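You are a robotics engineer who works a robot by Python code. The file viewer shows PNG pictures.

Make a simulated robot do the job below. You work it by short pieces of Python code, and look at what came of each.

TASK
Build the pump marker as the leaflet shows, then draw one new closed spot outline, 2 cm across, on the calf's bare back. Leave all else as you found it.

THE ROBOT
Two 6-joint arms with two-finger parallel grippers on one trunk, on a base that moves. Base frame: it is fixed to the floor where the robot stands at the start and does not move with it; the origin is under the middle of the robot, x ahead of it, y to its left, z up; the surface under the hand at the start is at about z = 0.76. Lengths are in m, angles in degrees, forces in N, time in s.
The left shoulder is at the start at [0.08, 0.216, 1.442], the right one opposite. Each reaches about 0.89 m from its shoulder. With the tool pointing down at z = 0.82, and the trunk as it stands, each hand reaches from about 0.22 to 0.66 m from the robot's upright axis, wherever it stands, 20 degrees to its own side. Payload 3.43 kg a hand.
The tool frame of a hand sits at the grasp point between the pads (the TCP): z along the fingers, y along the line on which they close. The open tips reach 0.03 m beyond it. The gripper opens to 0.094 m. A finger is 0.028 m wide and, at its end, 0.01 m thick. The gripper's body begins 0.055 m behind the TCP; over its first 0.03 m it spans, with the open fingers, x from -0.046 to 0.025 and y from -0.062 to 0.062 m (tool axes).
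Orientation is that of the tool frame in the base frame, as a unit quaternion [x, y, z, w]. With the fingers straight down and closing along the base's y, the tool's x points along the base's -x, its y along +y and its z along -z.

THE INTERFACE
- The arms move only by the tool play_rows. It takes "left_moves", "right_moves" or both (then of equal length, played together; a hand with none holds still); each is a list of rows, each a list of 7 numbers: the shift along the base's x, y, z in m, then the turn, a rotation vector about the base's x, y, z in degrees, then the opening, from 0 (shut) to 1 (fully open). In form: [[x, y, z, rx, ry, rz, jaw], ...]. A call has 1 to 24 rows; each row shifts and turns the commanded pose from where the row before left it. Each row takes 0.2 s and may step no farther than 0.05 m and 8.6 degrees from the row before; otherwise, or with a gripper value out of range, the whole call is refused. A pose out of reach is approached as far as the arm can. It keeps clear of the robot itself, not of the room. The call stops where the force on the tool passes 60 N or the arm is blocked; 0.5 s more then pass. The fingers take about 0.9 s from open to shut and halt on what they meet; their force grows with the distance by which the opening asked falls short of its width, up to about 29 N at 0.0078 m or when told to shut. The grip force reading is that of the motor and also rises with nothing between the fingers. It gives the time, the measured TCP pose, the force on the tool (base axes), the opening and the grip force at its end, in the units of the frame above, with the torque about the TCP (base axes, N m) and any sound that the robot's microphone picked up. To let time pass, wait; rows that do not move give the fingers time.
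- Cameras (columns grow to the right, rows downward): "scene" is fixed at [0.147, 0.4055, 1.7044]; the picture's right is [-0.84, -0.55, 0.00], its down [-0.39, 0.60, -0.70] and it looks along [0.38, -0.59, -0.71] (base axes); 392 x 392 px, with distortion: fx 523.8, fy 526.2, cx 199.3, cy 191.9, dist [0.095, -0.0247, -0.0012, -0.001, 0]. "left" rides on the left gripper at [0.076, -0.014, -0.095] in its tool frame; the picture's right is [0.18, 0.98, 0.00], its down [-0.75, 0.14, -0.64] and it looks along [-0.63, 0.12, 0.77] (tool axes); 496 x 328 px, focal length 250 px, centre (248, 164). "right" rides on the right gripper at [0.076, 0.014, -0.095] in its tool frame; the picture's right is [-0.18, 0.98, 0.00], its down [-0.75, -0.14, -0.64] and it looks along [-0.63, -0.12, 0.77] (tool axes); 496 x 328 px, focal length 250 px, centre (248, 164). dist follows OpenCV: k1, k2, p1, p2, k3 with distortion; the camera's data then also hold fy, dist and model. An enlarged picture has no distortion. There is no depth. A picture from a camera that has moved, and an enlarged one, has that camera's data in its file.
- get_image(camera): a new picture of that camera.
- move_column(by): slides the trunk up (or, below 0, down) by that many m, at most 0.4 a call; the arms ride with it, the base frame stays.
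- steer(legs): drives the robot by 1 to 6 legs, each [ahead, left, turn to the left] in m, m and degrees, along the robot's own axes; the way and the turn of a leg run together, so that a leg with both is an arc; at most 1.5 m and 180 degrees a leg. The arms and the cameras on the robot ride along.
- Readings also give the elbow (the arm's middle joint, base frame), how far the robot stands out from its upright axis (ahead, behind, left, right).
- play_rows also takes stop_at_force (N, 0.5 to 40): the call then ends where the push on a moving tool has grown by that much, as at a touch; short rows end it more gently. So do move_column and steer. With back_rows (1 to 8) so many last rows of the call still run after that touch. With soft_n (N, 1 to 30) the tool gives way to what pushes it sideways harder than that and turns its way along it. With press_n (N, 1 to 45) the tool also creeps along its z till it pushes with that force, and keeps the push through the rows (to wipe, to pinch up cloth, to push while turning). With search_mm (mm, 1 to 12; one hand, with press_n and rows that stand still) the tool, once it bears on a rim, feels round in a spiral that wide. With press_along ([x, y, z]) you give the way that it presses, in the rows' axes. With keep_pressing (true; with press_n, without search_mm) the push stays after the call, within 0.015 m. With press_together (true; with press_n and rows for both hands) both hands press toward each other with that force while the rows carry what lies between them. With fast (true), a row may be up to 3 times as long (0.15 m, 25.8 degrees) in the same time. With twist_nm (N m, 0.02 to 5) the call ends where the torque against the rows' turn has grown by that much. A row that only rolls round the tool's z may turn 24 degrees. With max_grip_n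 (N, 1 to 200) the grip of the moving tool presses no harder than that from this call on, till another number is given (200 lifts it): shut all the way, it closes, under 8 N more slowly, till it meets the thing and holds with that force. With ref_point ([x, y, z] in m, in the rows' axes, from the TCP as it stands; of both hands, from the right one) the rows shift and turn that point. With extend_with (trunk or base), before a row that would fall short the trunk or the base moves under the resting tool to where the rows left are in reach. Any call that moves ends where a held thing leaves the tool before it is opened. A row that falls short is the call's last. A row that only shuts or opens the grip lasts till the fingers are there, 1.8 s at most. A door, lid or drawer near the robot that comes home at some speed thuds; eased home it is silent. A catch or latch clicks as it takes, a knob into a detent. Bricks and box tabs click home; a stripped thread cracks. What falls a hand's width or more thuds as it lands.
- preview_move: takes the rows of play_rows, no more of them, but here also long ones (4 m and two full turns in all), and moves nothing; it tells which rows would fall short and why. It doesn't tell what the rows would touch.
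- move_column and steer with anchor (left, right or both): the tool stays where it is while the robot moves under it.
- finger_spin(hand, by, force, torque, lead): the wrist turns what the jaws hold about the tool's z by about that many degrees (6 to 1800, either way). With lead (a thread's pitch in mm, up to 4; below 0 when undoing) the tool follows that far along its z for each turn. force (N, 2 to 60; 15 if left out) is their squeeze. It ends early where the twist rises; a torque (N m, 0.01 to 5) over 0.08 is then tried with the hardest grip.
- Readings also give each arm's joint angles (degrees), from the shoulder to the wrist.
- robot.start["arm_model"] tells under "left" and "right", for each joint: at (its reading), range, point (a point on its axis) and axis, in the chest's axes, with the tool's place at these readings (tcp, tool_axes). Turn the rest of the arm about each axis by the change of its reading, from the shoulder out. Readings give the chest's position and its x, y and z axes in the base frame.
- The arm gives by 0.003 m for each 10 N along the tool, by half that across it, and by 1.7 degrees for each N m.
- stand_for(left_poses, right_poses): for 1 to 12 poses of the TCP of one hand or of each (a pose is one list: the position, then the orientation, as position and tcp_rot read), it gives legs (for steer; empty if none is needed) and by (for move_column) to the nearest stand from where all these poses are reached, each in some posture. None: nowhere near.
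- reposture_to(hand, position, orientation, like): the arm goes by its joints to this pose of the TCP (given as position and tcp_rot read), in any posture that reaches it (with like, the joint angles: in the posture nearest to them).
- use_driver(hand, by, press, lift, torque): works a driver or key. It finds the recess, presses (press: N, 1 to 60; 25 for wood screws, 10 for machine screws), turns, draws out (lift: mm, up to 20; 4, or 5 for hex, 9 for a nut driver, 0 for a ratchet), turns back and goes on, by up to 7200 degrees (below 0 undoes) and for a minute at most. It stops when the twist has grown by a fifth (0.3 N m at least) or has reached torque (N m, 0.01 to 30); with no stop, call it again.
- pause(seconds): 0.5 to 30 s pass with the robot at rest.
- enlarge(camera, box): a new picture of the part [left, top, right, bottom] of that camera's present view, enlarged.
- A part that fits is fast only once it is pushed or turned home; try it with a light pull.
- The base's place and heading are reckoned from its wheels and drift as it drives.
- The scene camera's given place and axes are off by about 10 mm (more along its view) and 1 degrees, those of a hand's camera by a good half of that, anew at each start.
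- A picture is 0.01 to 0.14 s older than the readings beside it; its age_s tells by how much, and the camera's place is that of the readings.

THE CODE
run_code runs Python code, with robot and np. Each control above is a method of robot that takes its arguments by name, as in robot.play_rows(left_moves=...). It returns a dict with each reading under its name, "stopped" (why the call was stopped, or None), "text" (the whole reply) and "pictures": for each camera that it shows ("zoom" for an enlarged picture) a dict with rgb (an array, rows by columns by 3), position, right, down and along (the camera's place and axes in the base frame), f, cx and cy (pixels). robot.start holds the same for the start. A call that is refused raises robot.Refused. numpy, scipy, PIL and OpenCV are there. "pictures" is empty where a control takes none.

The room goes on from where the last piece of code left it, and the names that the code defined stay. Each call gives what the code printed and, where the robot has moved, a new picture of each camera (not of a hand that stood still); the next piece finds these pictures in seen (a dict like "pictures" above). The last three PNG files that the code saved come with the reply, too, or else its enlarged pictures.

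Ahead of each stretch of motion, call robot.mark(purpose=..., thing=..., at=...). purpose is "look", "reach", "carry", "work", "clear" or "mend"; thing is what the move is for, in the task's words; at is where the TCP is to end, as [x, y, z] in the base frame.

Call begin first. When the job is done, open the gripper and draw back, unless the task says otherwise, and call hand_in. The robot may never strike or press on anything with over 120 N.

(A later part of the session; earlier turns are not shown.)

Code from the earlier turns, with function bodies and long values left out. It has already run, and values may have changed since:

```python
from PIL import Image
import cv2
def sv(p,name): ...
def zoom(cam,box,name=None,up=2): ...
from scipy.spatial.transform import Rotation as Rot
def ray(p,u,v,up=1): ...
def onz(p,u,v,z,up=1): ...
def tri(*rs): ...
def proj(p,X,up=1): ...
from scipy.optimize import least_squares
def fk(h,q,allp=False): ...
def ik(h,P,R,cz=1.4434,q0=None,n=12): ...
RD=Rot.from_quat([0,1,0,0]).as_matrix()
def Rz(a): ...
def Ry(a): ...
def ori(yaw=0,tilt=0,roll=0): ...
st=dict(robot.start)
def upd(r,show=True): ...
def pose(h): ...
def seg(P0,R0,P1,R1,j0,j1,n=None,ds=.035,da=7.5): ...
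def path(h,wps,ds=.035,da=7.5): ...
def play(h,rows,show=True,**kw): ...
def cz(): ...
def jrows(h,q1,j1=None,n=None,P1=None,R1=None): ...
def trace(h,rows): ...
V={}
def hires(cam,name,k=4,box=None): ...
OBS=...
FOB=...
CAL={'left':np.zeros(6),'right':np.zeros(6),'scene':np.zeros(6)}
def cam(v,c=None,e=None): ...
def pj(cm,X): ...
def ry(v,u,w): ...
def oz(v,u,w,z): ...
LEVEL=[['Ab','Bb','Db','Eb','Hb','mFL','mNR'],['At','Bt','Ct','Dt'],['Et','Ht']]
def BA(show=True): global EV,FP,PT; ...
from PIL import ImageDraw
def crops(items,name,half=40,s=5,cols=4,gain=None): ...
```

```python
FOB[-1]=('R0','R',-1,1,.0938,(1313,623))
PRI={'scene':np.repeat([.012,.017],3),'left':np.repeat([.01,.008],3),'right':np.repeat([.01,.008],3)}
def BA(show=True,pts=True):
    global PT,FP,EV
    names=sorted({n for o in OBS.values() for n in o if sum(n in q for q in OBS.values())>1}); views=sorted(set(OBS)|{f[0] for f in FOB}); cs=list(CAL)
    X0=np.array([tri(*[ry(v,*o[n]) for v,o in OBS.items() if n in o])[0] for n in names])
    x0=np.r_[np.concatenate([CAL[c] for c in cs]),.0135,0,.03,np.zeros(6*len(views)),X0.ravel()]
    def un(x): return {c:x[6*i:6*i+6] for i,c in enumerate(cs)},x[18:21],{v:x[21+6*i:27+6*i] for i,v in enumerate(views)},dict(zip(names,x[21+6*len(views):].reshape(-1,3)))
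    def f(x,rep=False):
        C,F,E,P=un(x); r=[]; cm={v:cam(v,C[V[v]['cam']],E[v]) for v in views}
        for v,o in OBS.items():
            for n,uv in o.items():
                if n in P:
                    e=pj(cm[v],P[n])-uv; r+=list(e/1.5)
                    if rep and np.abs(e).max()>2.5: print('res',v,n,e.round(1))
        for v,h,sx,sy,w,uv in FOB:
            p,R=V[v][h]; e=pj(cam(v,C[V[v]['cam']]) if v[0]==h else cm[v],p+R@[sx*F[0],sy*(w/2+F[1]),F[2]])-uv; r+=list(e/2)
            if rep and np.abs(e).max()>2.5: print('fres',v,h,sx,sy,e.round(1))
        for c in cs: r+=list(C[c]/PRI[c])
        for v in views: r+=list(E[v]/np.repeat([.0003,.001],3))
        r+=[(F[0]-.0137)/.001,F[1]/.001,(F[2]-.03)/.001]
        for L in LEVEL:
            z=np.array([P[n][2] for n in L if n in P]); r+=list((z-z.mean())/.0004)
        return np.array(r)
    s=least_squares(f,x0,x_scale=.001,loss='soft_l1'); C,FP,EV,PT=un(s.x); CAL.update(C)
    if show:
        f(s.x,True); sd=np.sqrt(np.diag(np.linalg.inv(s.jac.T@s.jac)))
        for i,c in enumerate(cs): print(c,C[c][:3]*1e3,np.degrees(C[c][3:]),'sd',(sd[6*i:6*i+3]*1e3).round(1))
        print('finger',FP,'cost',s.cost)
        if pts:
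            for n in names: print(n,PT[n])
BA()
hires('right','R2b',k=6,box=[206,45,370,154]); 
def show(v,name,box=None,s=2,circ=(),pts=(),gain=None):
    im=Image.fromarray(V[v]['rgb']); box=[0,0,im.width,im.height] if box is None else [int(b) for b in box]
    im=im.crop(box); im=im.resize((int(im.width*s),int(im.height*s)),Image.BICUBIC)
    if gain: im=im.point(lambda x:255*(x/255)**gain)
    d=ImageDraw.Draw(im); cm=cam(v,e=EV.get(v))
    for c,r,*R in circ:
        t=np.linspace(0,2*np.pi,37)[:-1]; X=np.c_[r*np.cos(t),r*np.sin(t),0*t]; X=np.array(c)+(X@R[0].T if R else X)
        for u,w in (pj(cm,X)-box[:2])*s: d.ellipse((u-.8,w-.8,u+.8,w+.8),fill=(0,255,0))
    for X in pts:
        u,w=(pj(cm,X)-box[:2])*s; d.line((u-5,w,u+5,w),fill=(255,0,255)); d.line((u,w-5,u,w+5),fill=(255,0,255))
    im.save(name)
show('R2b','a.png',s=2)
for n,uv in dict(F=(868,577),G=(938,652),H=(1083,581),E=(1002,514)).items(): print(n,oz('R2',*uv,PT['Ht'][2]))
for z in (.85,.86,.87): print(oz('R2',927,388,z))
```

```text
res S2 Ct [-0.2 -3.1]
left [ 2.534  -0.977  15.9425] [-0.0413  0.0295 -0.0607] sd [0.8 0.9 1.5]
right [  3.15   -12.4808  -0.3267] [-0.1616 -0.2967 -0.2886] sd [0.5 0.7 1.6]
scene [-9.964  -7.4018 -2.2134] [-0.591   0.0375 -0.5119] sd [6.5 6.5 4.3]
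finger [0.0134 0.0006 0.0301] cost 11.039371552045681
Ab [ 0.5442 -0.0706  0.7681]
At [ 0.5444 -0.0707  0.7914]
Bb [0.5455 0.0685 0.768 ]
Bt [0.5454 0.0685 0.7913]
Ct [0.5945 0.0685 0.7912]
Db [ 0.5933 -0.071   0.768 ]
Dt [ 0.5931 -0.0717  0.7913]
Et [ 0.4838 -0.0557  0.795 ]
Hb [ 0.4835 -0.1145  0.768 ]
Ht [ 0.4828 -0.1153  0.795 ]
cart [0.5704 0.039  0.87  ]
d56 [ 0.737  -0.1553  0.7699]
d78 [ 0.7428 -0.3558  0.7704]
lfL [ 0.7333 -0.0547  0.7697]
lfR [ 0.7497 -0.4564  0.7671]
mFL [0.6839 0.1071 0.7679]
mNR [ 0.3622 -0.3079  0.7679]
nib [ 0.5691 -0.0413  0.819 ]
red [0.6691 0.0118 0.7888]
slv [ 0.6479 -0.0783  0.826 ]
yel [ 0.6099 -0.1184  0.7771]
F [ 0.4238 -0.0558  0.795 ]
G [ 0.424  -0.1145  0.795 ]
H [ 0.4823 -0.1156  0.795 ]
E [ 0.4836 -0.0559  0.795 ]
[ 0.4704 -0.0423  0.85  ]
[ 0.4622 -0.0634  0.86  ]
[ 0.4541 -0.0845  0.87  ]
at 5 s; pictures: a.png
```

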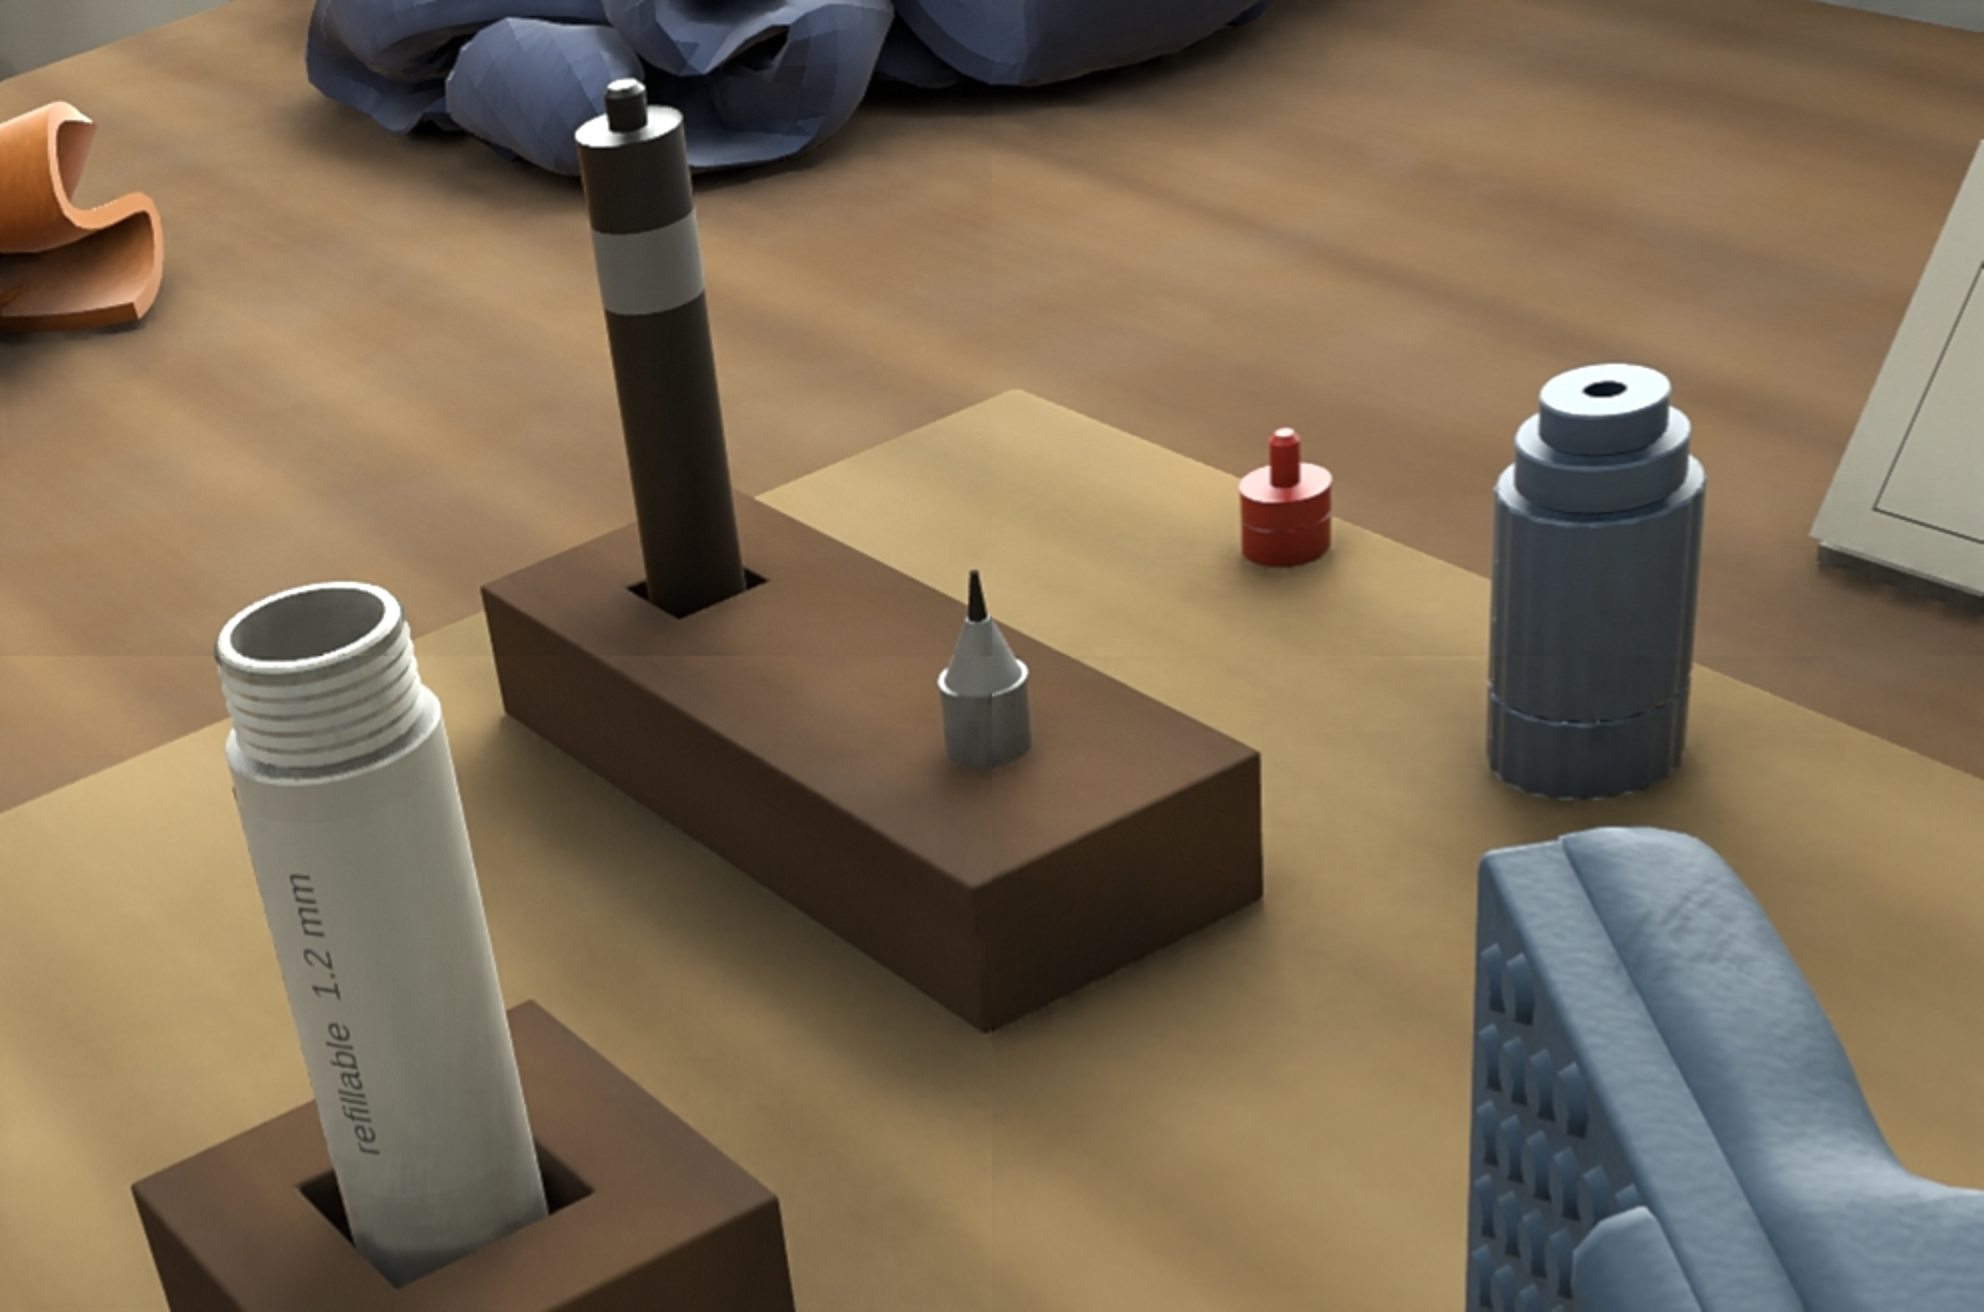

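```python
def rz(v,xy,u,w,s=1,box=(0,0)):
    o,d=ry(v,u/s+box[0],w/s+box[1]); t=((np.array(xy[:2])-o[:2])@d[:2])/(d[:2]@d[:2]); X=o+t*d
    n=np.array([d[1],-d[0]])/np.linalg.norm(d[:2]); return round(float((X[:2]-xy[:2])@n*1e3),1),round(float(X[2]),4)
B=np.array([.4536,-.0853,.870])
def ms(n,xy,*uv,v='R2b',s=2): print(n,[rz(v,xy,*p,s) for p in uv])
ms('barrel out',B,(216,652),(402,603)); ms('barrel in',B,(233,645),(387,603)); ms('barrel body',B,(227,755),(442,708))
c=PT['cart']; ms('cart body',c,(576,136),(683,118)); ms('stub',c,(606,93),(645,88),(625,84)); ms('band',c,(592,225),(696,207),(606,306),(705,289))
c=PT['red']; ms('red top',c,(1239,486),(1333,480)); ms('red bot',c,(1242,548),(1331,542)); ms('stem',c,(1269,442),(1300,440),(1285,432))
c=PT['nib']; ms('nib cyl top',c,(938,682),(1028,672)); ms('bot',c,(945,748),(1031,738)); ms('cone',c,(965,620),(991,617),(974,571))
c=PT['slv']; ms('slv top',c,(1539,394),(1671,385)); ms('hole',c,(1583,390),(1627,387)); ms('2',c,(1516,440),(1691,428)); ms('3',c,(1494,490),(1706,478)); ms('line',c,(1488,690),(1692,680)); ms('bot',c,(1487,760),(1687,752))
ms('yel',PT['yel'],(1455,227),(1463,266),v='R1',s=1)
for n,P in dict(cart=[.57,.039,.87],cartup=[.57,.039,.98],overB=[.4536,-.0853,.985],red=[.669,.012,.80],yel=[.61,-.118,.80],slv=[.648,-.078,.82],B9=[.4536,-.0853,.93],B96=[.4536,-.0853,.96],nib=[.569,-.041,.822]).items():
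    print(n,[round(c,2) for c in np.arange(1.15,1.51,.02) if ik('left',np.array(P),RD,c,q0=[-30,30,0,60,0,-90,30])])
```

```text
barrel out [(-10.2, 0.8699), (10.3, 0.8704)]
barrel in [(-8.2, 0.8702), (8.7, 0.8707)]
barrel body [(-11.9, 0.8582), (12.1, 0.8576)]
cart body [(-8.4, 0.8645), (7.6, 0.8641)]
stub [(-3.1, 0.8697), (2.7, 0.8693), (-0.1, 0.8704)]
band [(-8.2, 0.8513), (7.7, 0.851), (-8.0, 0.8389), (7.3, 0.8386)]
red top [(-7.4, 0.7799), (8.0, 0.7794)]
red bot [(-7.2, 0.7687), (7.6, 0.7683)]
stem [(-2.3, 0.7871), (2.7, 0.7869), (0.3, 0.7885)]
nib cyl top [(-6.7, 0.8026), (5.9, 0.8023)]
bot [(-6.7, 0.792), (5.6, 0.7919)]
cone [(-2.2, 0.8114), (1.4, 0.8113), (-0.4, 0.8185)]
slv top [(-8.7, 0.8257), (8.1, 0.8258)]
hole [(-3.0, 0.8258), (2.6, 0.8258)]
2 [(-11.5, 0.8194), (11.0, 0.8197)]
3 [(-14.2, 0.8123), (13.4, 0.8125)]
line [(-14.2, 0.7815), (13.6, 0.7821)]
bot [(-14.0, 0.77), (13.7, 0.7706)]
yel [(-6.5, 0.7788), (7.2, 0.7765)]
cart [np.float64(1.27), np.float64(1.29), np.float64(1.31), np.float64(1.33), np.float64(1.35), np.float64(1.37), np.float64(1.39), np.float64(1.41), np.float64(1.43), np.float64(1.45), np.float64(1.47), np.float64(1.49), np.float64(1.51)]
cartup [np.float64(1.39), np.float64(1.41), np.float64(1.43), np.float64(1.45), np.float64(1.47), np.float64(1.49), np.float64(1.51)]
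overB [np.float64(1.41), np.float64(1.43), np.float64(1.45), np.float64(1.47), np.float64(1.49), np.float64(1.51)]
red [np.float64(1.15), np.float64(1.17), np.float64(1.19), np.float64(1.21), np.float64(1.23), np.float64(1.25), np.float64(1.27)]
yel [np.float64(1.15), np.float64(1.17), np.float64(1.19), np.float64(1.21), np.float64(1.23), np.float64(1.25), np.float64(1.27)]
slv [np.float64(1.15), np.float64(1.17), np.float64(1.19), np.float64(1.21), np.float64(1.23), np.float64(1.25), np.float64(1.27)]
B9 [np.float64(1.37), np.float64(1.39), np.float64(1.41), np.float64(1.43), np.float64(1.45), np.float64(1.47), np.float64(1.49), np.float64(1.51)]
B96 [np.float64(1.39), np.float64(1.41), np.float64(1.43), np.float64(1.45), np.float64(1.47), np.float64(1.49), np.float64(1.51)]
nib [np.float64(1.21), np.float64(1.23), np.float64(1.25), np.float64(1.27), np.float64(1.29), np.float64(1.31), np.float64(1.33), np.float64(1.35), np.float64(1.37), np.float64(1.39), np.float64(1.41), np.float64(1.43)]
at 5 s; pictures: none, as the robot has not moved
```

```python
hires('scene','S3',k=6,box=[5,45,200,268])
cm=cam('S3')
bl=PT['lfL']; br=PT['lfR']; ex=(br-bl)/np.linalg.norm(br-bl)
o,d=ry('S2',133,402); tl=o+d*((bl-o)@ex)/(d@ex); ey=(bl-tl); Hh=np.linalg.norm(ey); ey/=Hh; print(tl,Hh,np.linalg.norm(br-bl))
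sc_=4800; W=int(.42*sc_);H=int((Hh+.02)*sc_)
g=np.stack(np.meshgrid(np.arange(W)/sc_-.01,np.arange(H)/sc_-.01),-1); X=tl+g[...,:1]*ex+g[...,1:]*ey
uv=pj(cm,X).astype(np.float32); LF=cv2.remap(V['S3']['rgb'],uv[...,0],uv[...,1],cv2.INTER_CUBIC); Image.fromarray(LF).save('a.png')
```

```text
[ 0.8651 -0.0508  0.9972] 0.2629038400878049 0.40202123826527086
at 5 s; pictures: none, as the robot has not moved
```

View /workdir/runs/start0/a.png

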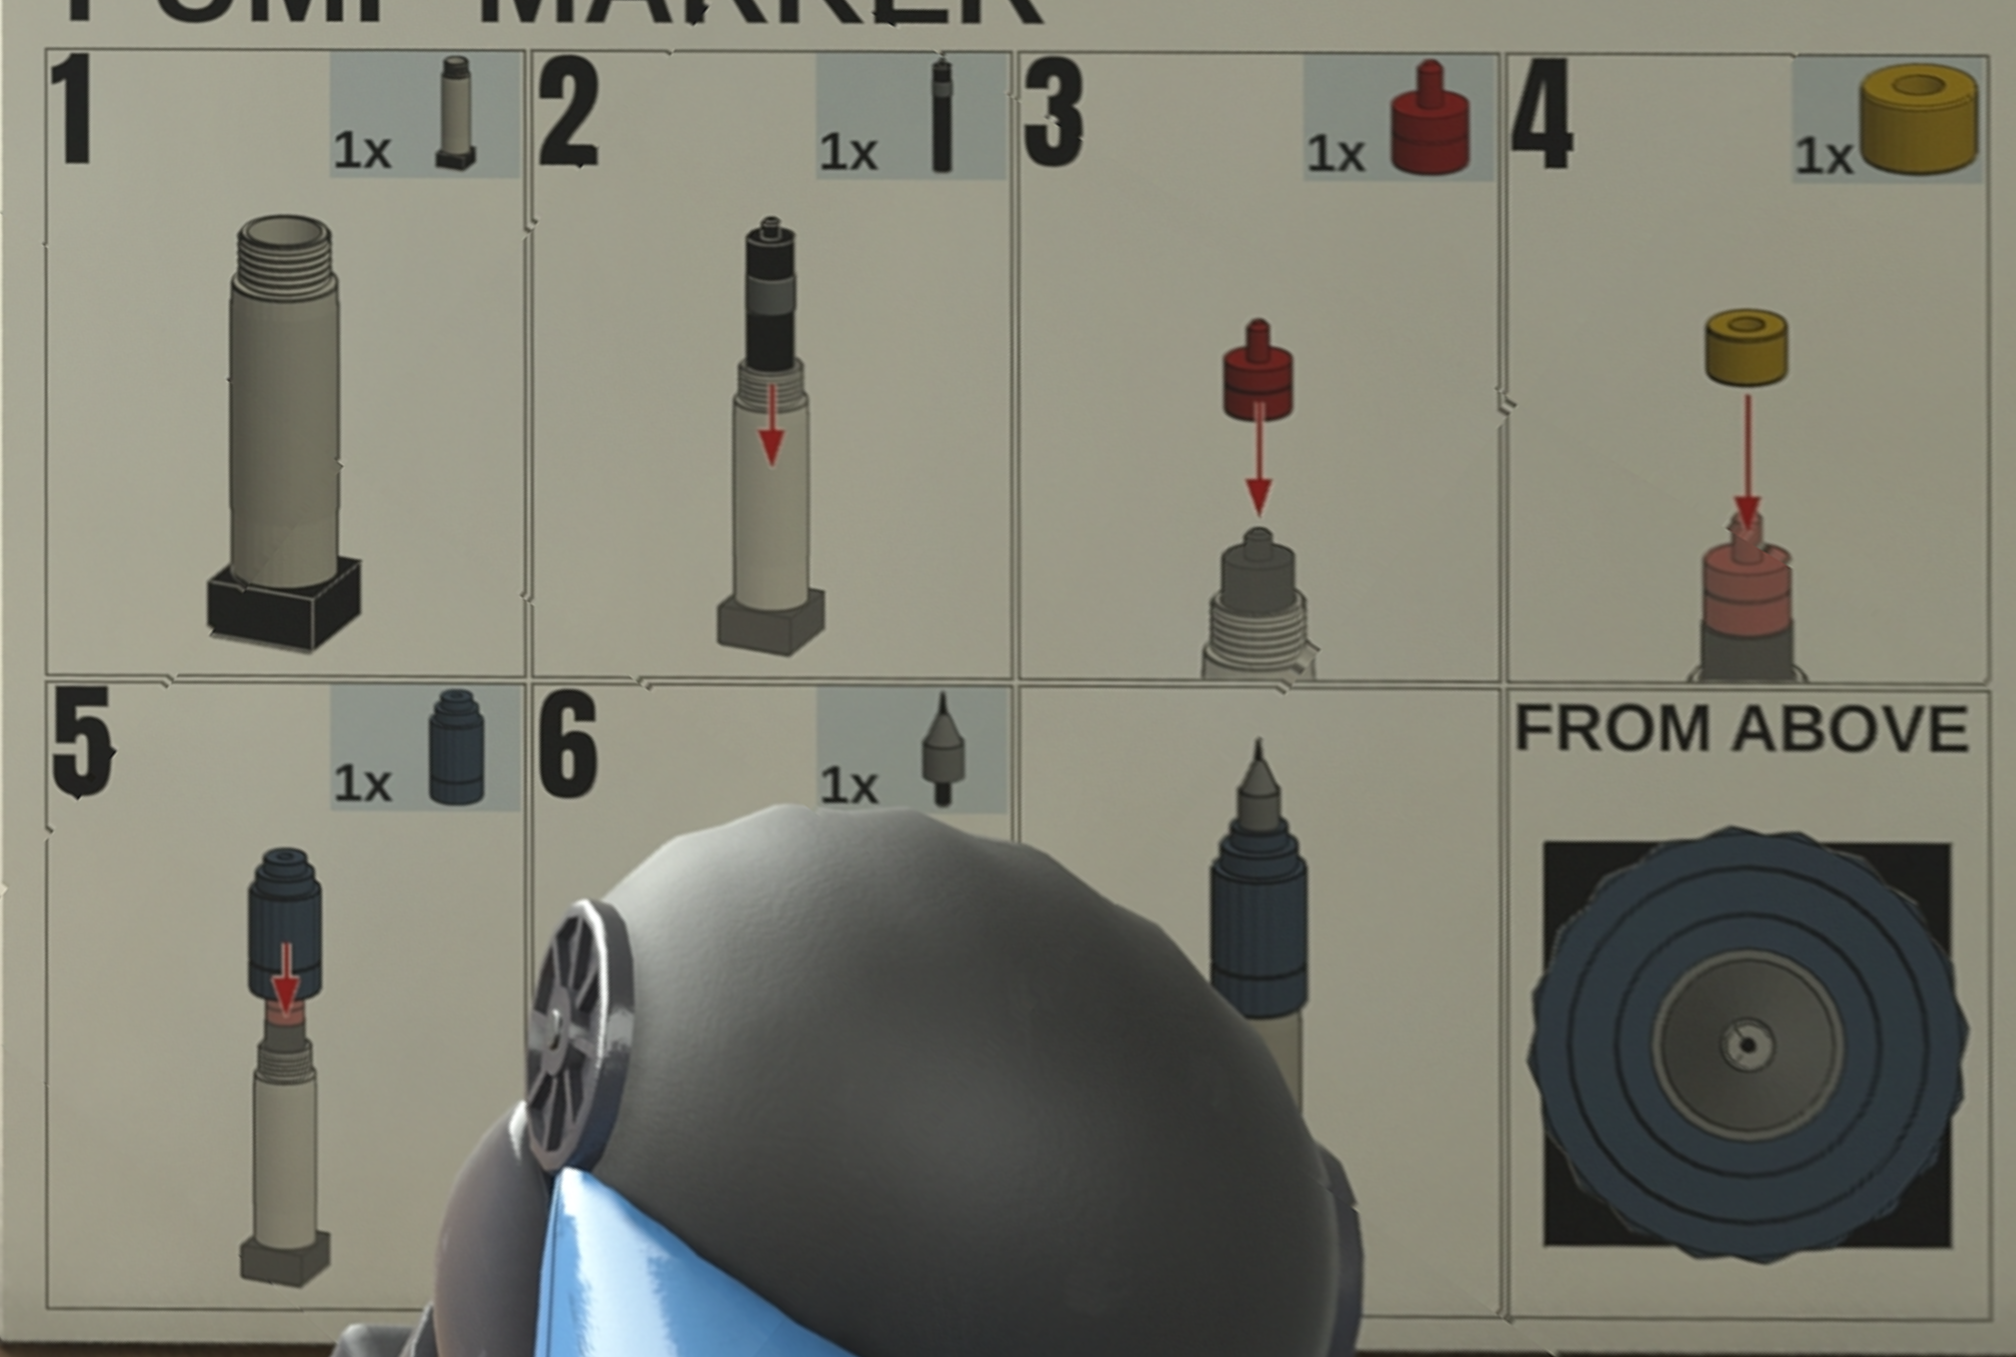

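```python
def brief(r=None):
    for h in ('left','right'):
        P,R=pose(h); print(h,P,'z',R[:,2].round(4),'y',R[:,1].round(3),'F',st[h+'_contact_force'],'T',st[h+'_wrist_torque'],'w',st[h+'_width'],'g',st[h+'_grip_force'],st[h+'_joint angles'])
    print('cz',cz(),'t',st['time_s'],'stopped',st['stopped'])
    if r is not None:
        for l in r['text'].split('\n'):
            if not l.startswith(('left_','right_','time_s','trunk travel','robot x','stands out','chest ')) and 'joints allow' not in l: print('  >',l)
def go(h,wps,ds=.035,da=7.5,**kw):
    r=play(h,path(h,wps,ds,da),False,**kw); brief(r); return r
robot.mark(purpose='reach',thing='cartridge',at=[.5702,.039,.885])
go('left',[([.56,.040,.95],RD,.55),([.5702,.039,.912],RD,.4)],ds=.025)
hires('left','L3'); hires('right','R3'); sv(V['L3'],'a.png'); show('R3','b.png',[800,0,1400,500],2)
```

```text
left [0.568  0.0385 0.9113] z [-0.002  0.002 -1.   ] y [0.    1.    0.002] F [-0.3, 0.1, -0.1] T [0.02, 0.0, -0.04] w 0.0383 g 0.0 [-19.9, 27.7, 0.0, 64.9, 0.0, -92.9, 20.0]
right [ 0.3743 -0.2819  0.9204] z [0.503  0.8643 0.0003] y [ 0.864 -0.503  0.005] F [1.1, -0.5, 0.0] T [-0.02, 0.01, 0.0] w 0.0938 g 0.0 [52.0, -0.8, 0.0, 67.5, 81.0, -110.0, 64.8]
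cz 1.4434 t 6.6 stopped None
at 7 s; pictures: scene, right, left, a.png, b.png
```

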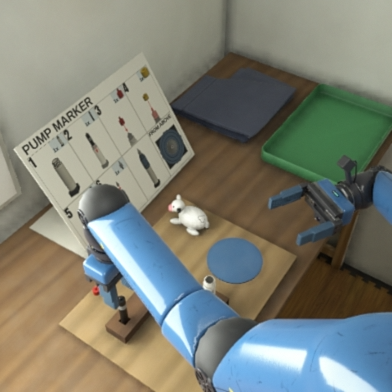

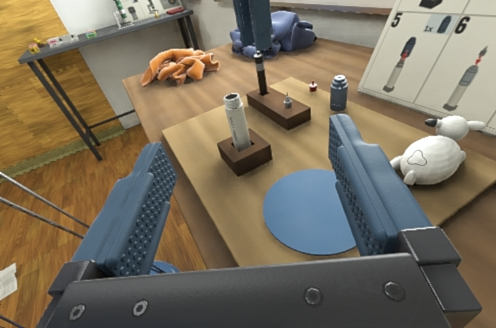

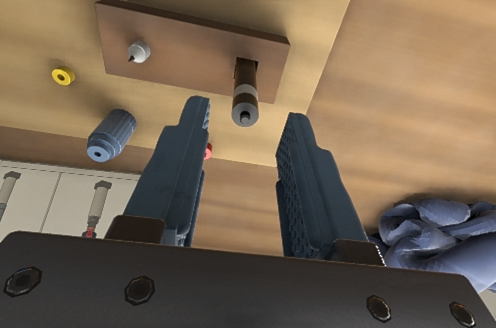

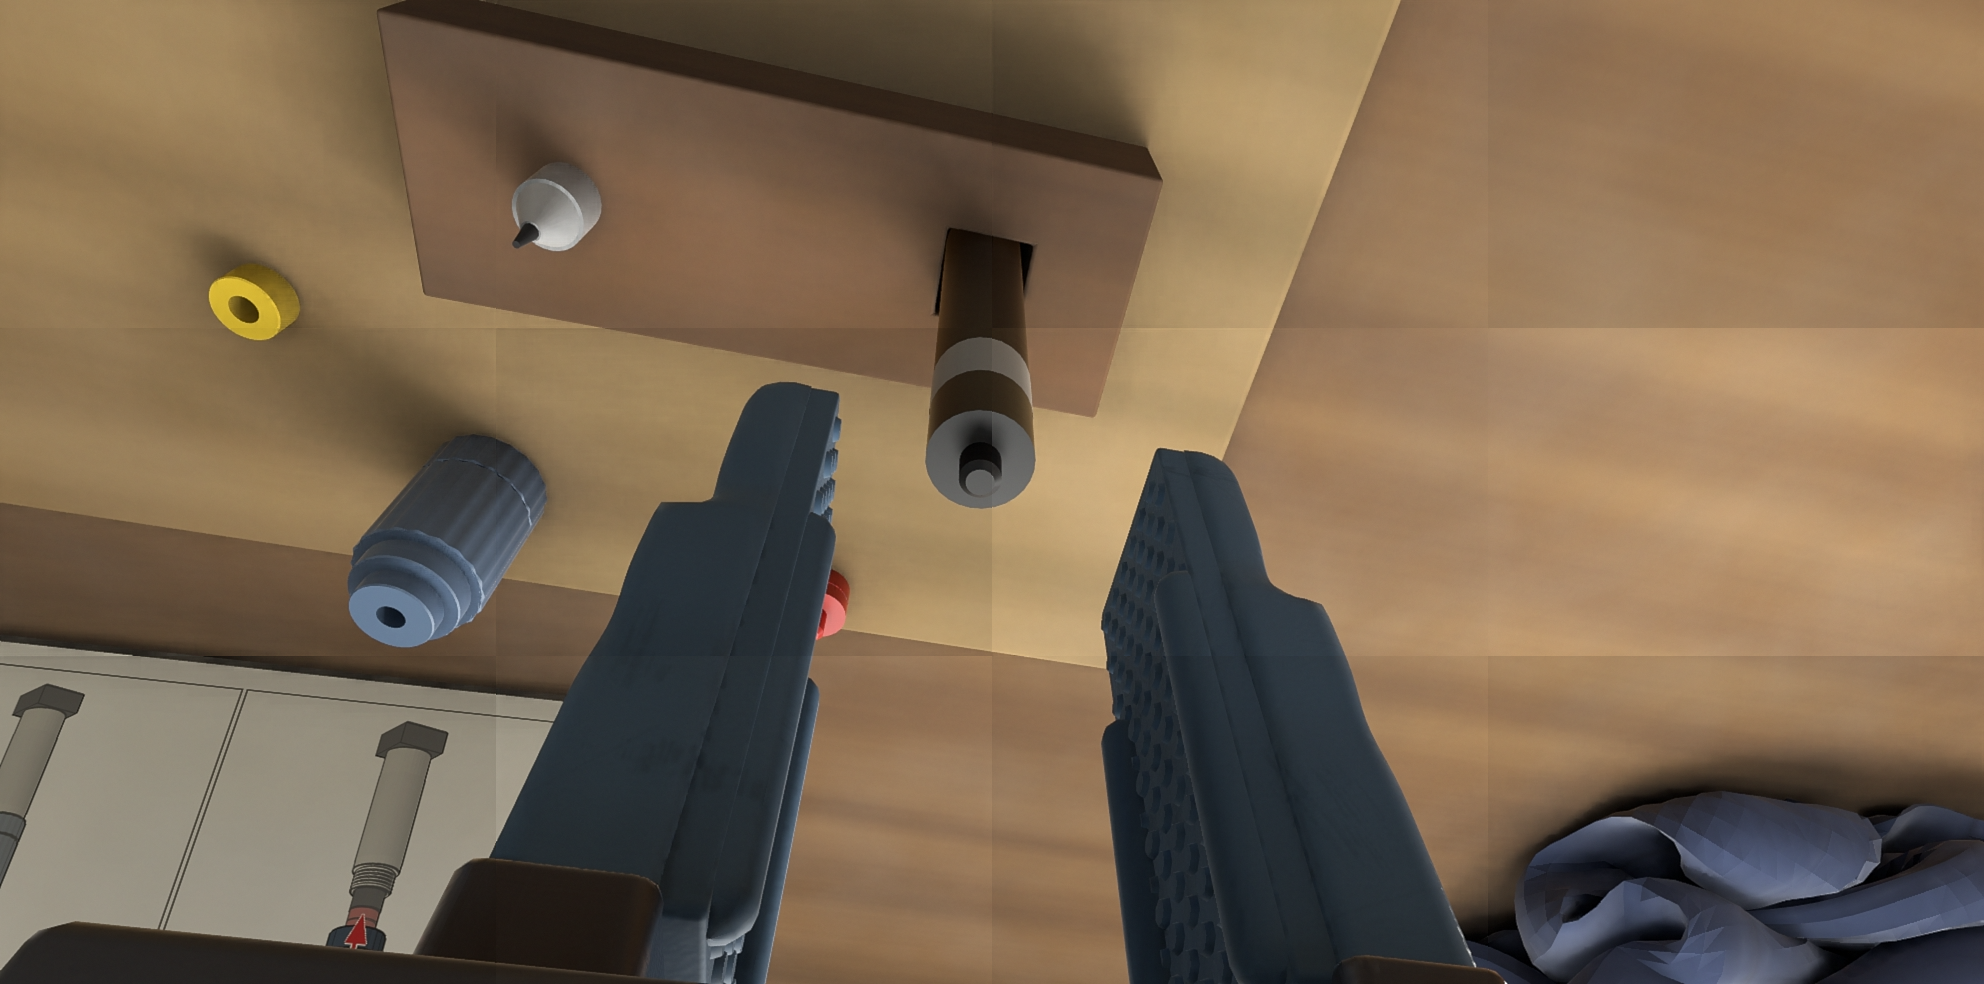

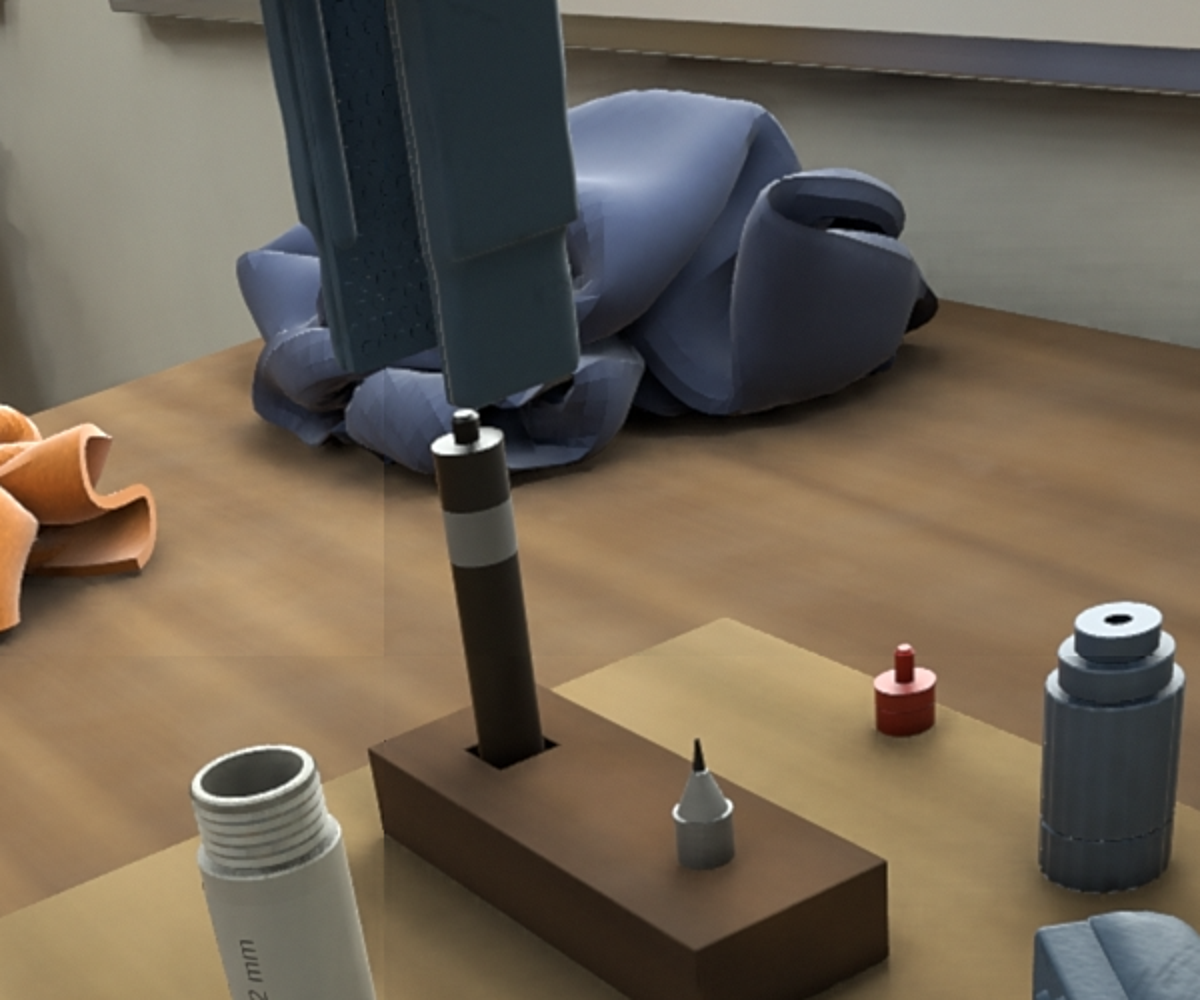

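```python
hires('scene','S4',k=6,box=[75,185,270,350]); sv(V['S4'],'a.png')
OBS['L3']=dict(At=(377,10),Bt=(1163,181),Bb=(1147,148),Ct=(1096,417),Dt=(423,294),nib=(516.5,244),yel=(243.5,309),slv=(391,617),cart=(980,482.5),d56=(245,689.5))
FOB+=[('L3','L',1,-1,.0383,(839,392)),('L3','L',1,1,.0383,(1158,449))]
BA()
```

```text
res S2 Ct [-0.3 -3.6]
fres L0 L 1 -1 [2.6 1.5]
fres L0 L -1 -1 [0.4 2.5]
fres L3 L 1 -1 [-5.9 -4.8]
fres L3 L 1 1 [-5.2 -6. ]
left [ 1.4766 -1.6111 15.839 ] [-0.2201  0.3652 -0.0301] sd [0.6 0.7 1.3]
right [  3.2381 -12.5016  -0.4231] [-0.1509 -0.3266 -0.2738] sd [0.4 0.7 1.5]
scene [ -6.8267 -10.126   -5.3642] [-0.7293 -0.1511 -0.5222] sd [6.4 5.9 3.3]
finger [0.0133 0.0006 0.0302] cost 24.217091880977847
Ab [ 0.5447 -0.0696  0.7675]
At [ 0.5445 -0.07    0.791 ]
Bb [0.5456 0.0695 0.7675]
Bt [0.5456 0.0696 0.7908]
Ct [0.5949 0.0695 0.7908]
Db [ 0.5938 -0.0702  0.7674]
Dt [ 0.5939 -0.0707  0.7908]
Et [ 0.4841 -0.055   0.7946]
Hb [ 0.4838 -0.1137  0.7674]
Ht [ 0.483  -0.1146  0.7946]
cart [0.5705 0.0394 0.8699]
d56 [ 0.7389 -0.1541  0.7684]
d78 [ 0.7445 -0.3555  0.769 ]
lfL [ 0.7346 -0.0535  0.7689]
lfR [ 0.7518 -0.4566  0.7653]
mFL [0.6847 0.1087 0.7673]
mNR [ 0.3622 -0.3077  0.7674]
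nib [ 0.5693 -0.0405  0.8186]
red [0.6699 0.013  0.7882]
slv [ 0.6528 -0.0737  0.823 ]
yel [ 0.6114 -0.117   0.7758]
at 7 s; pictures: a.png
```

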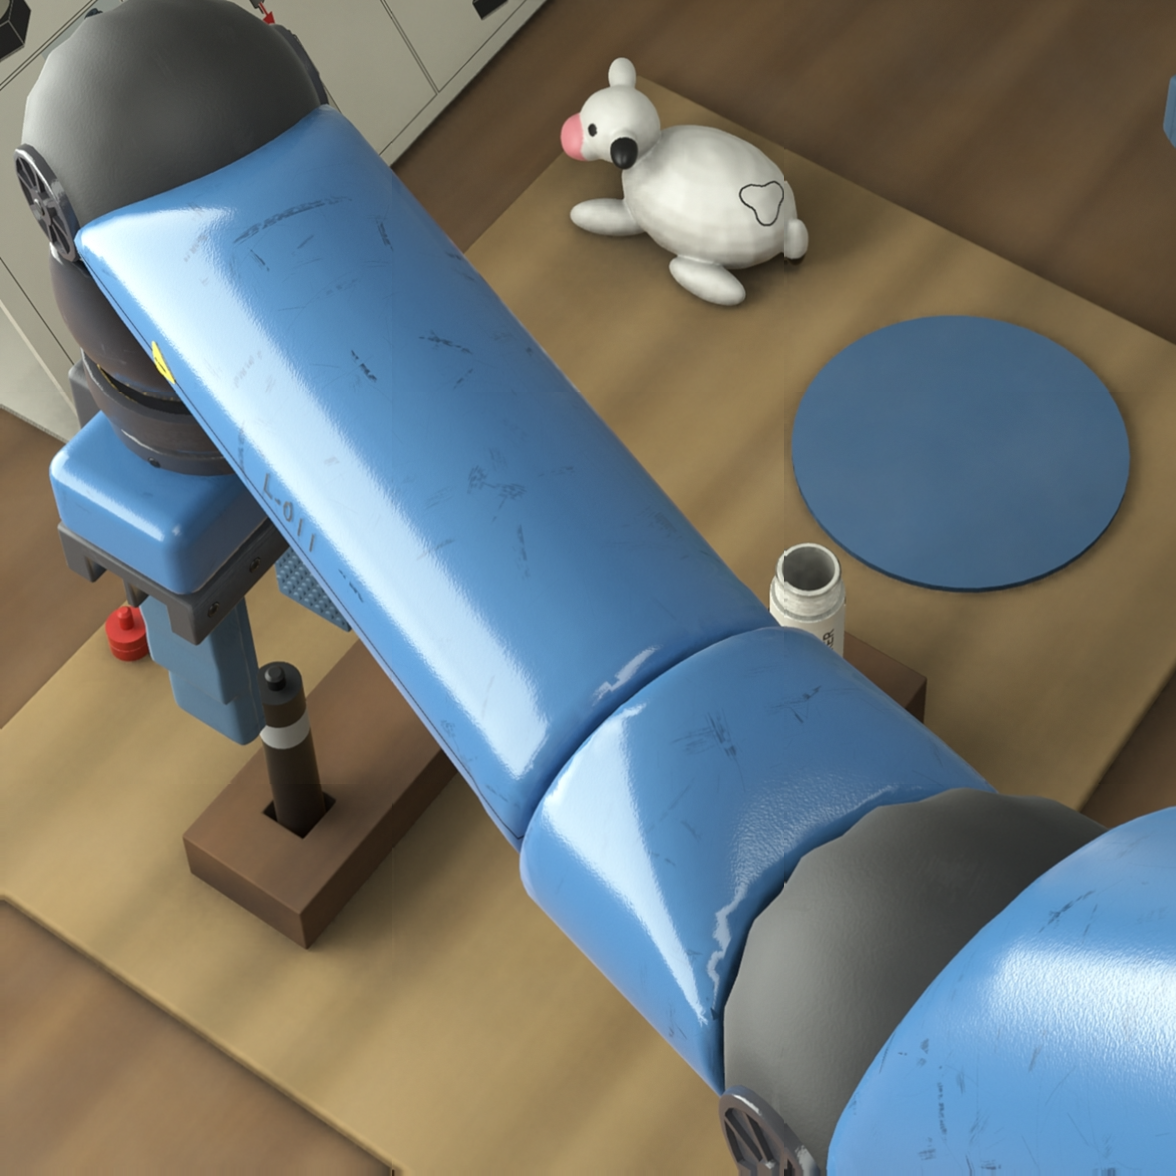

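```python
for v in ('L0','L3','R0','R1','R2','R3'):
    p=V[v]; P,R=p[v[0]]; print(v,R.T@(p['position']-P),R.T@p['along'],R.T@p['right'],p['position'],P)
for h in ('left','right'):
    P,R=fk(h,st[h+'_joint angles']); print(P+st['chest position'],pose(h)[0])
r=robot.get_image(camera='left'); print(r.keys()); print(r['text'])
```

```text
L0 [ 0.0775 -0.0156 -0.0941] [-0.6324  0.117   0.7658] [0.1838 0.983  0.0016] [0.4137 0.0315 1.0888] [0.4912 0.0473 0.9947]
L3 [ 0.0765 -0.0145 -0.0947] [-0.63    0.1173  0.7677] [0.1837 0.983  0.0007] [0.4917 0.0238 1.0061] [0.568  0.0385 0.9113]
R0 [ 0.0769  0.013  -0.0952] [-0.6321 -0.1168  0.766 ] [-0.1808  0.9836  0.0008] [ 0.3734 -0.4501  1.0902] [ 0.4503 -0.4633  0.995 ]
R1 [ 0.076   0.0137 -0.0961] [-0.6307 -0.116   0.7673] [-0.1821  0.9833 -0.001 ] [ 0.3481 -0.3618  1.0144] [ 0.4003 -0.3403  0.9048]
R2 [ 0.0748  0.0129 -0.0966] [-0.6325 -0.1173  0.7656] [-0.1851  0.9827 -0.0024] [ 0.3365 -0.3717  0.9953] [ 0.3741 -0.2818  0.9206]
R3 [ 0.0748  0.0129 -0.0965] [-0.6332 -0.118   0.765 ] [-0.1833  0.983  -0.    ] [ 0.3366 -0.3716  0.9952] [ 0.3743 -0.2819  0.9204]
[0.5678 0.0395 0.9125] [0.568  0.0385 0.9113]
[ 0.3728 -0.2815  0.9213] [ 0.3743 -0.2819  0.9204]
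dict_keys(['stopped', 'text', 'taken', 'pictures'])
taken
at 7 s; pictures: none, as the robot has not moved
```

```python
def nominal(h):
    s=1 if h=='left' else -1; p=np.array([.076,-.014*s,-.095]); hdir=np.array([-.076,.014*s,0]); hdir/=np.linalg.norm(hdir)
    al=hdir*np.sin(np.radians(40))+np.array([0,0,np.cos(np.radians(40))]); ri=np.array([hdir[1],-hdir[0],0]); return p,np.array([ri,np.cross(al,ri),al]).T
NOM={h:nominal(h) for h in ('left','right')}
def toolcam(v,c=None):
    p=V[v]; o,A=NOM[p['cam']]; c=CAL[p['cam']] if c is None else c
    return o+A@c[:3],A@Rot.from_rotvec(c[3:]).as_matrix(),p
def tcp_of(v):
    o,A,_=cam(v,e=EV.get(v)); ot,At,_=toolcam(v); R=A@At.T; return o-R@ot,R
def ry(v,u,w):
    o,A,p=cam(v,e=EV.get(v)); d=A@np.array([(u-p['cx'])/p['f'],(w-p['cy'])/p['f'],1]); return o,d/np.linalg.norm(d)
def BA(show=True,pts=True):
    global PT,FP,EV
    names=sorted({n for o in OBS.values() for n in o if sum(n in q for q in OBS.values())>1}); views=sorted(set(OBS)); cs=list(CAL)
    X0=np.array([PT[n] if n in PT else tri(*[ry(v,*o[n]) for v,o in OBS.items() if n in o])[0] for n in names])
    x0=np.r_[np.concatenate([CAL[c] for c in cs]),.0135,0,.03,np.zeros(6*len(views)),X0.ravel()]
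    def un(x): return {c:x[6*i:6*i+6] for i,c in enumerate(cs)},x[18:21],{v:x[21+6*i:27+6*i] for i,v in enumerate(views)},dict(zip(names,x[21+6*len(views):].reshape(-1,3)))
    def f(x,rep=False):
        C,F,E,P=un(x); r=[]; cm={v:cam(v,C[V[v]['cam']],E[v]) for v in views}
        for v,o in OBS.items():
            ns=[n for n in o if n in P]; e=pj(cm[v],[P[n] for n in ns])-[o[n] for n in ns]; r+=list(e.ravel()/1.2)
            if rep:
                for n,ee in zip(ns,e):
                    if np.abs(ee).max()>2.2: print('res',v,n,ee.round(1))
        for v,h,sx,sy,w,uv in FOB:
            e=pj(toolcam(v,C[V[v]['cam']]),[sx*F[0],sy*(w/2+F[1]),F[2]])-uv; r+=list(e/2)
            if rep and np.abs(e).max()>2.5: print('fres',v,h,sx,sy,e.round(1))
        for c in cs: r+=list(C[c]/PRI[c])
        for v in views: r+=list(E[v]/np.repeat([.0001,.0002] if v[0]=='S' else [.0006,.0015],3))
        r+=[(F[0]-.0137)/.001,F[1]/.001,(F[2]-.03)/.0005]
        for L in LEVEL:
            z=np.array([P[n][2] for n in L if n in P]); r+=list((z-z.mean())/.0003)
        return np.array(r)
    s=least_squares(f,x0,x_scale=.001,loss='soft_l1',max_nfev=40); C,FP,E_,PT=un(s.x); CAL.update(C); EV.update(E_)
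    if show:
        f(s.x,True); sd=np.sqrt(np.diag(np.linalg.inv(s.jac.T@s.jac)))
        for i,c in enumerate(cs): print(c,C[c][:3]*1e3,np.degrees(C[c][3:]),'sd',(sd[6*i:6*i+3]*1e3).round(1))
        print('finger',FP,'cost',s.cost)
        if pts:
            for n in names: print(n,PT[n])
OBS['S4']=dict(cart=(277,672),red=(124,611),Bt=(300,913),Bb=(306,949),Ct=(183,836),bar=(808,568),Gt=(927,678),d78=(437,92))
OBS['R2'].update(bar=(927.5,388),Gt=(938,652)); LEVEL[2].append('Gt'); OBS['S2']['Ct']=(523,1233)
BA(); print(tcp_of('L3'),EV['L3'])
show('L3','a.png',[850,150,1200,600],2.5,circ=[([*PT['cart'][:2],z],.008) for z in (.864,.851,.8387,.791)])
```

```text
res S2 d78 [-115.5   41.1]
res S4 d78 [  1.5 -98.2]
left [ 0.9392 -3.1358 14.7325] [-0.2766  0.1594 -0.1079] sd [0.5 0.6 0.9]
right [  1.9016 -12.8359  -1.7236] [-0.2186 -0.2639 -0.3227] sd [0.4 0.5 1. ]
scene [-9.5926 -3.6706 -2.1453] [-0.3992  0.0982 -0.5295] sd [4.8 4.3 3.1]
finger [0.0134 0.0007 0.0299] cost 228.67319710355622
Ab [ 0.5428 -0.071   0.7689]
At [ 0.5427 -0.0713  0.7923]
Bb [0.5439 0.0676 0.7688]
Bt [0.5439 0.0677 0.7921]
Ct [0.5929 0.0674 0.7922]
Db [ 0.5919 -0.0714  0.7688]
Dt [ 0.5918 -0.0721  0.7922]
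Et [ 0.4824 -0.0563  0.7961]
Gt [ 0.4226 -0.1152  0.7961]
Hb [ 0.4821 -0.1149  0.7688]
Ht [ 0.4811 -0.116   0.7961]
bar [ 0.4528 -0.0857  0.8714]
cart [0.5682 0.0377 0.8712]
d56 [ 0.7361 -0.1553  0.7705]
d78 [ 0.8067 -0.3409  0.7182]
lfL [ 0.7317 -0.0552  0.7708]
lfR [ 0.7479 -0.4569  0.769 ]
mFL [0.6821 0.1064 0.7687]
mNR [ 0.3608 -0.3083  0.7688]
nib [ 0.5674 -0.0418  0.8198]
red [0.6674 0.0113 0.7896]
slv [ 0.6504 -0.075   0.8244]
yel [ 0.6092 -0.1182  0.7774]
(array([0.5673, 0.0379, 0.9109]), array([[-1.    , -0.0019, -0.0038],
       [-0.0019,  1.    ,  0.0007],
       [ 0.0038,  0.0007, -1.    ]])) [-0.0001  0.     -0.0001 -0.0004 -0.0006  0.0003]
at 7 s; pictures: a.png
```

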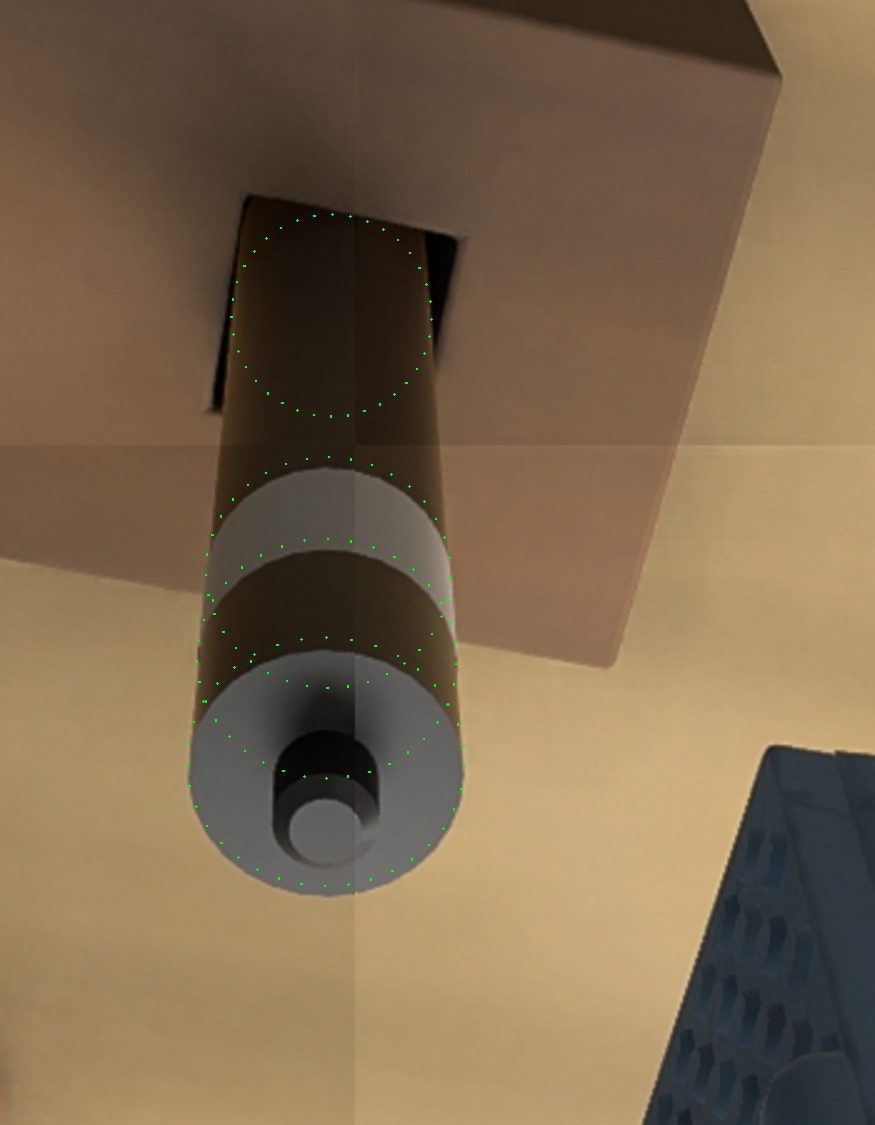

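```python
OBS['S4']['d67']=OBS['S4'].pop('d78'); BA(pts=True)
T=tcp_of('L3')[0]; tgt=np.array([*PT['cart'][:2],PT['cart'][2]-.006-.009+.03]); d=tgt-T; print(T,tgt,d)
def lin(d,j,n,rv=(0,0,0)): return [[*map(float,np.array(d)/n),*map(float,np.array(rv)/n),float(j)] for _ in range(n)]
def do(h,rows,**kw):
    r=play(h,rows,False,**kw); brief(r); return r
do('left',lin(d,.3,3)+lin([0,0,0],.3,1)+lin([0,0,0],0,2),max_grip_n=20)
hires('left','L4'); show('L4','a.png',[700,0,1300,750],1.6)
```

```text
left [ 0.9658 -3.1143 14.718 ] [-0.2733  0.1479 -0.1041] sd [0.5 0.6 0.9]
right [  1.907  -12.7874  -1.706 ] [-0.2041 -0.2663 -0.3165] sd [0.4 0.5 1. ]
scene [-9.1314 -3.0409 -2.2738] [-0.362   0.0763 -0.5198] sd [4.7 4.1 3. ]
finger [0.0134 0.0007 0.0298] cost 18.945368913521506
Ab [ 0.5428 -0.071   0.769 ]
At [ 0.5427 -0.0713  0.7924]
Bb [0.5439 0.0676 0.7689]
Bt [0.5439 0.0676 0.7922]
Ct [0.5929 0.0674 0.7923]
Db [ 0.5918 -0.0715  0.7689]
Dt [ 0.5918 -0.0721  0.7923]
Et [ 0.4824 -0.0563  0.7961]
Gt [ 0.4226 -0.1152  0.7962]
Hb [ 0.482  -0.115   0.7689]
Ht [ 0.4811 -0.116   0.7961]
bar [ 0.4528 -0.0857  0.8714]
cart [0.5682 0.0377 0.8713]
d56 [ 0.7361 -0.1554  0.7705]
d67 [ 0.7392 -0.2566  0.7705]
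d78 [ 0.7411 -0.3564  0.7722]
lfL [ 0.7316 -0.0552  0.7709]
lfR [ 0.7479 -0.4569  0.7692]
mFL [0.6821 0.1063 0.7688]
mNR [ 0.3608 -0.3083  0.7689]
nib [ 0.5673 -0.0418  0.8199]
red [0.6675 0.0113 0.7896]
slv [ 0.6504 -0.075   0.8244]
yel [ 0.6092 -0.1183  0.7775]
[0.5673 0.0379 0.9109] [0.5682 0.0377 0.8863] [ 0.0009 -0.0002 -0.0246]
left [0.5696 0.0387 0.8865] z [-0.002 -0.002 -1.   ] y [-0.     1.    -0.002] F [-0.3, 0.3, -0.2] T [-0.01, 0.02, -0.03] w 0.0148 g 17.3 [-19.8, 28.5, 0.0, 59.2, 0.2, -87.7, 19.8]
right [ 0.3743 -0.282   0.9204] z [0.503  0.8643 0.0003] y [ 0.864 -0.503  0.005] F [0.2, -0.9, 0.1] T [0.02, 0.0, 0.02] w 0.0938 g 0.1 [52.0, -0.8, 0.0, 67.5, 81.0, -110.0, 64.8]
cz 1.4434 t 9.1 stopped None
at 9 s; pictures: scene, left, a.png
```

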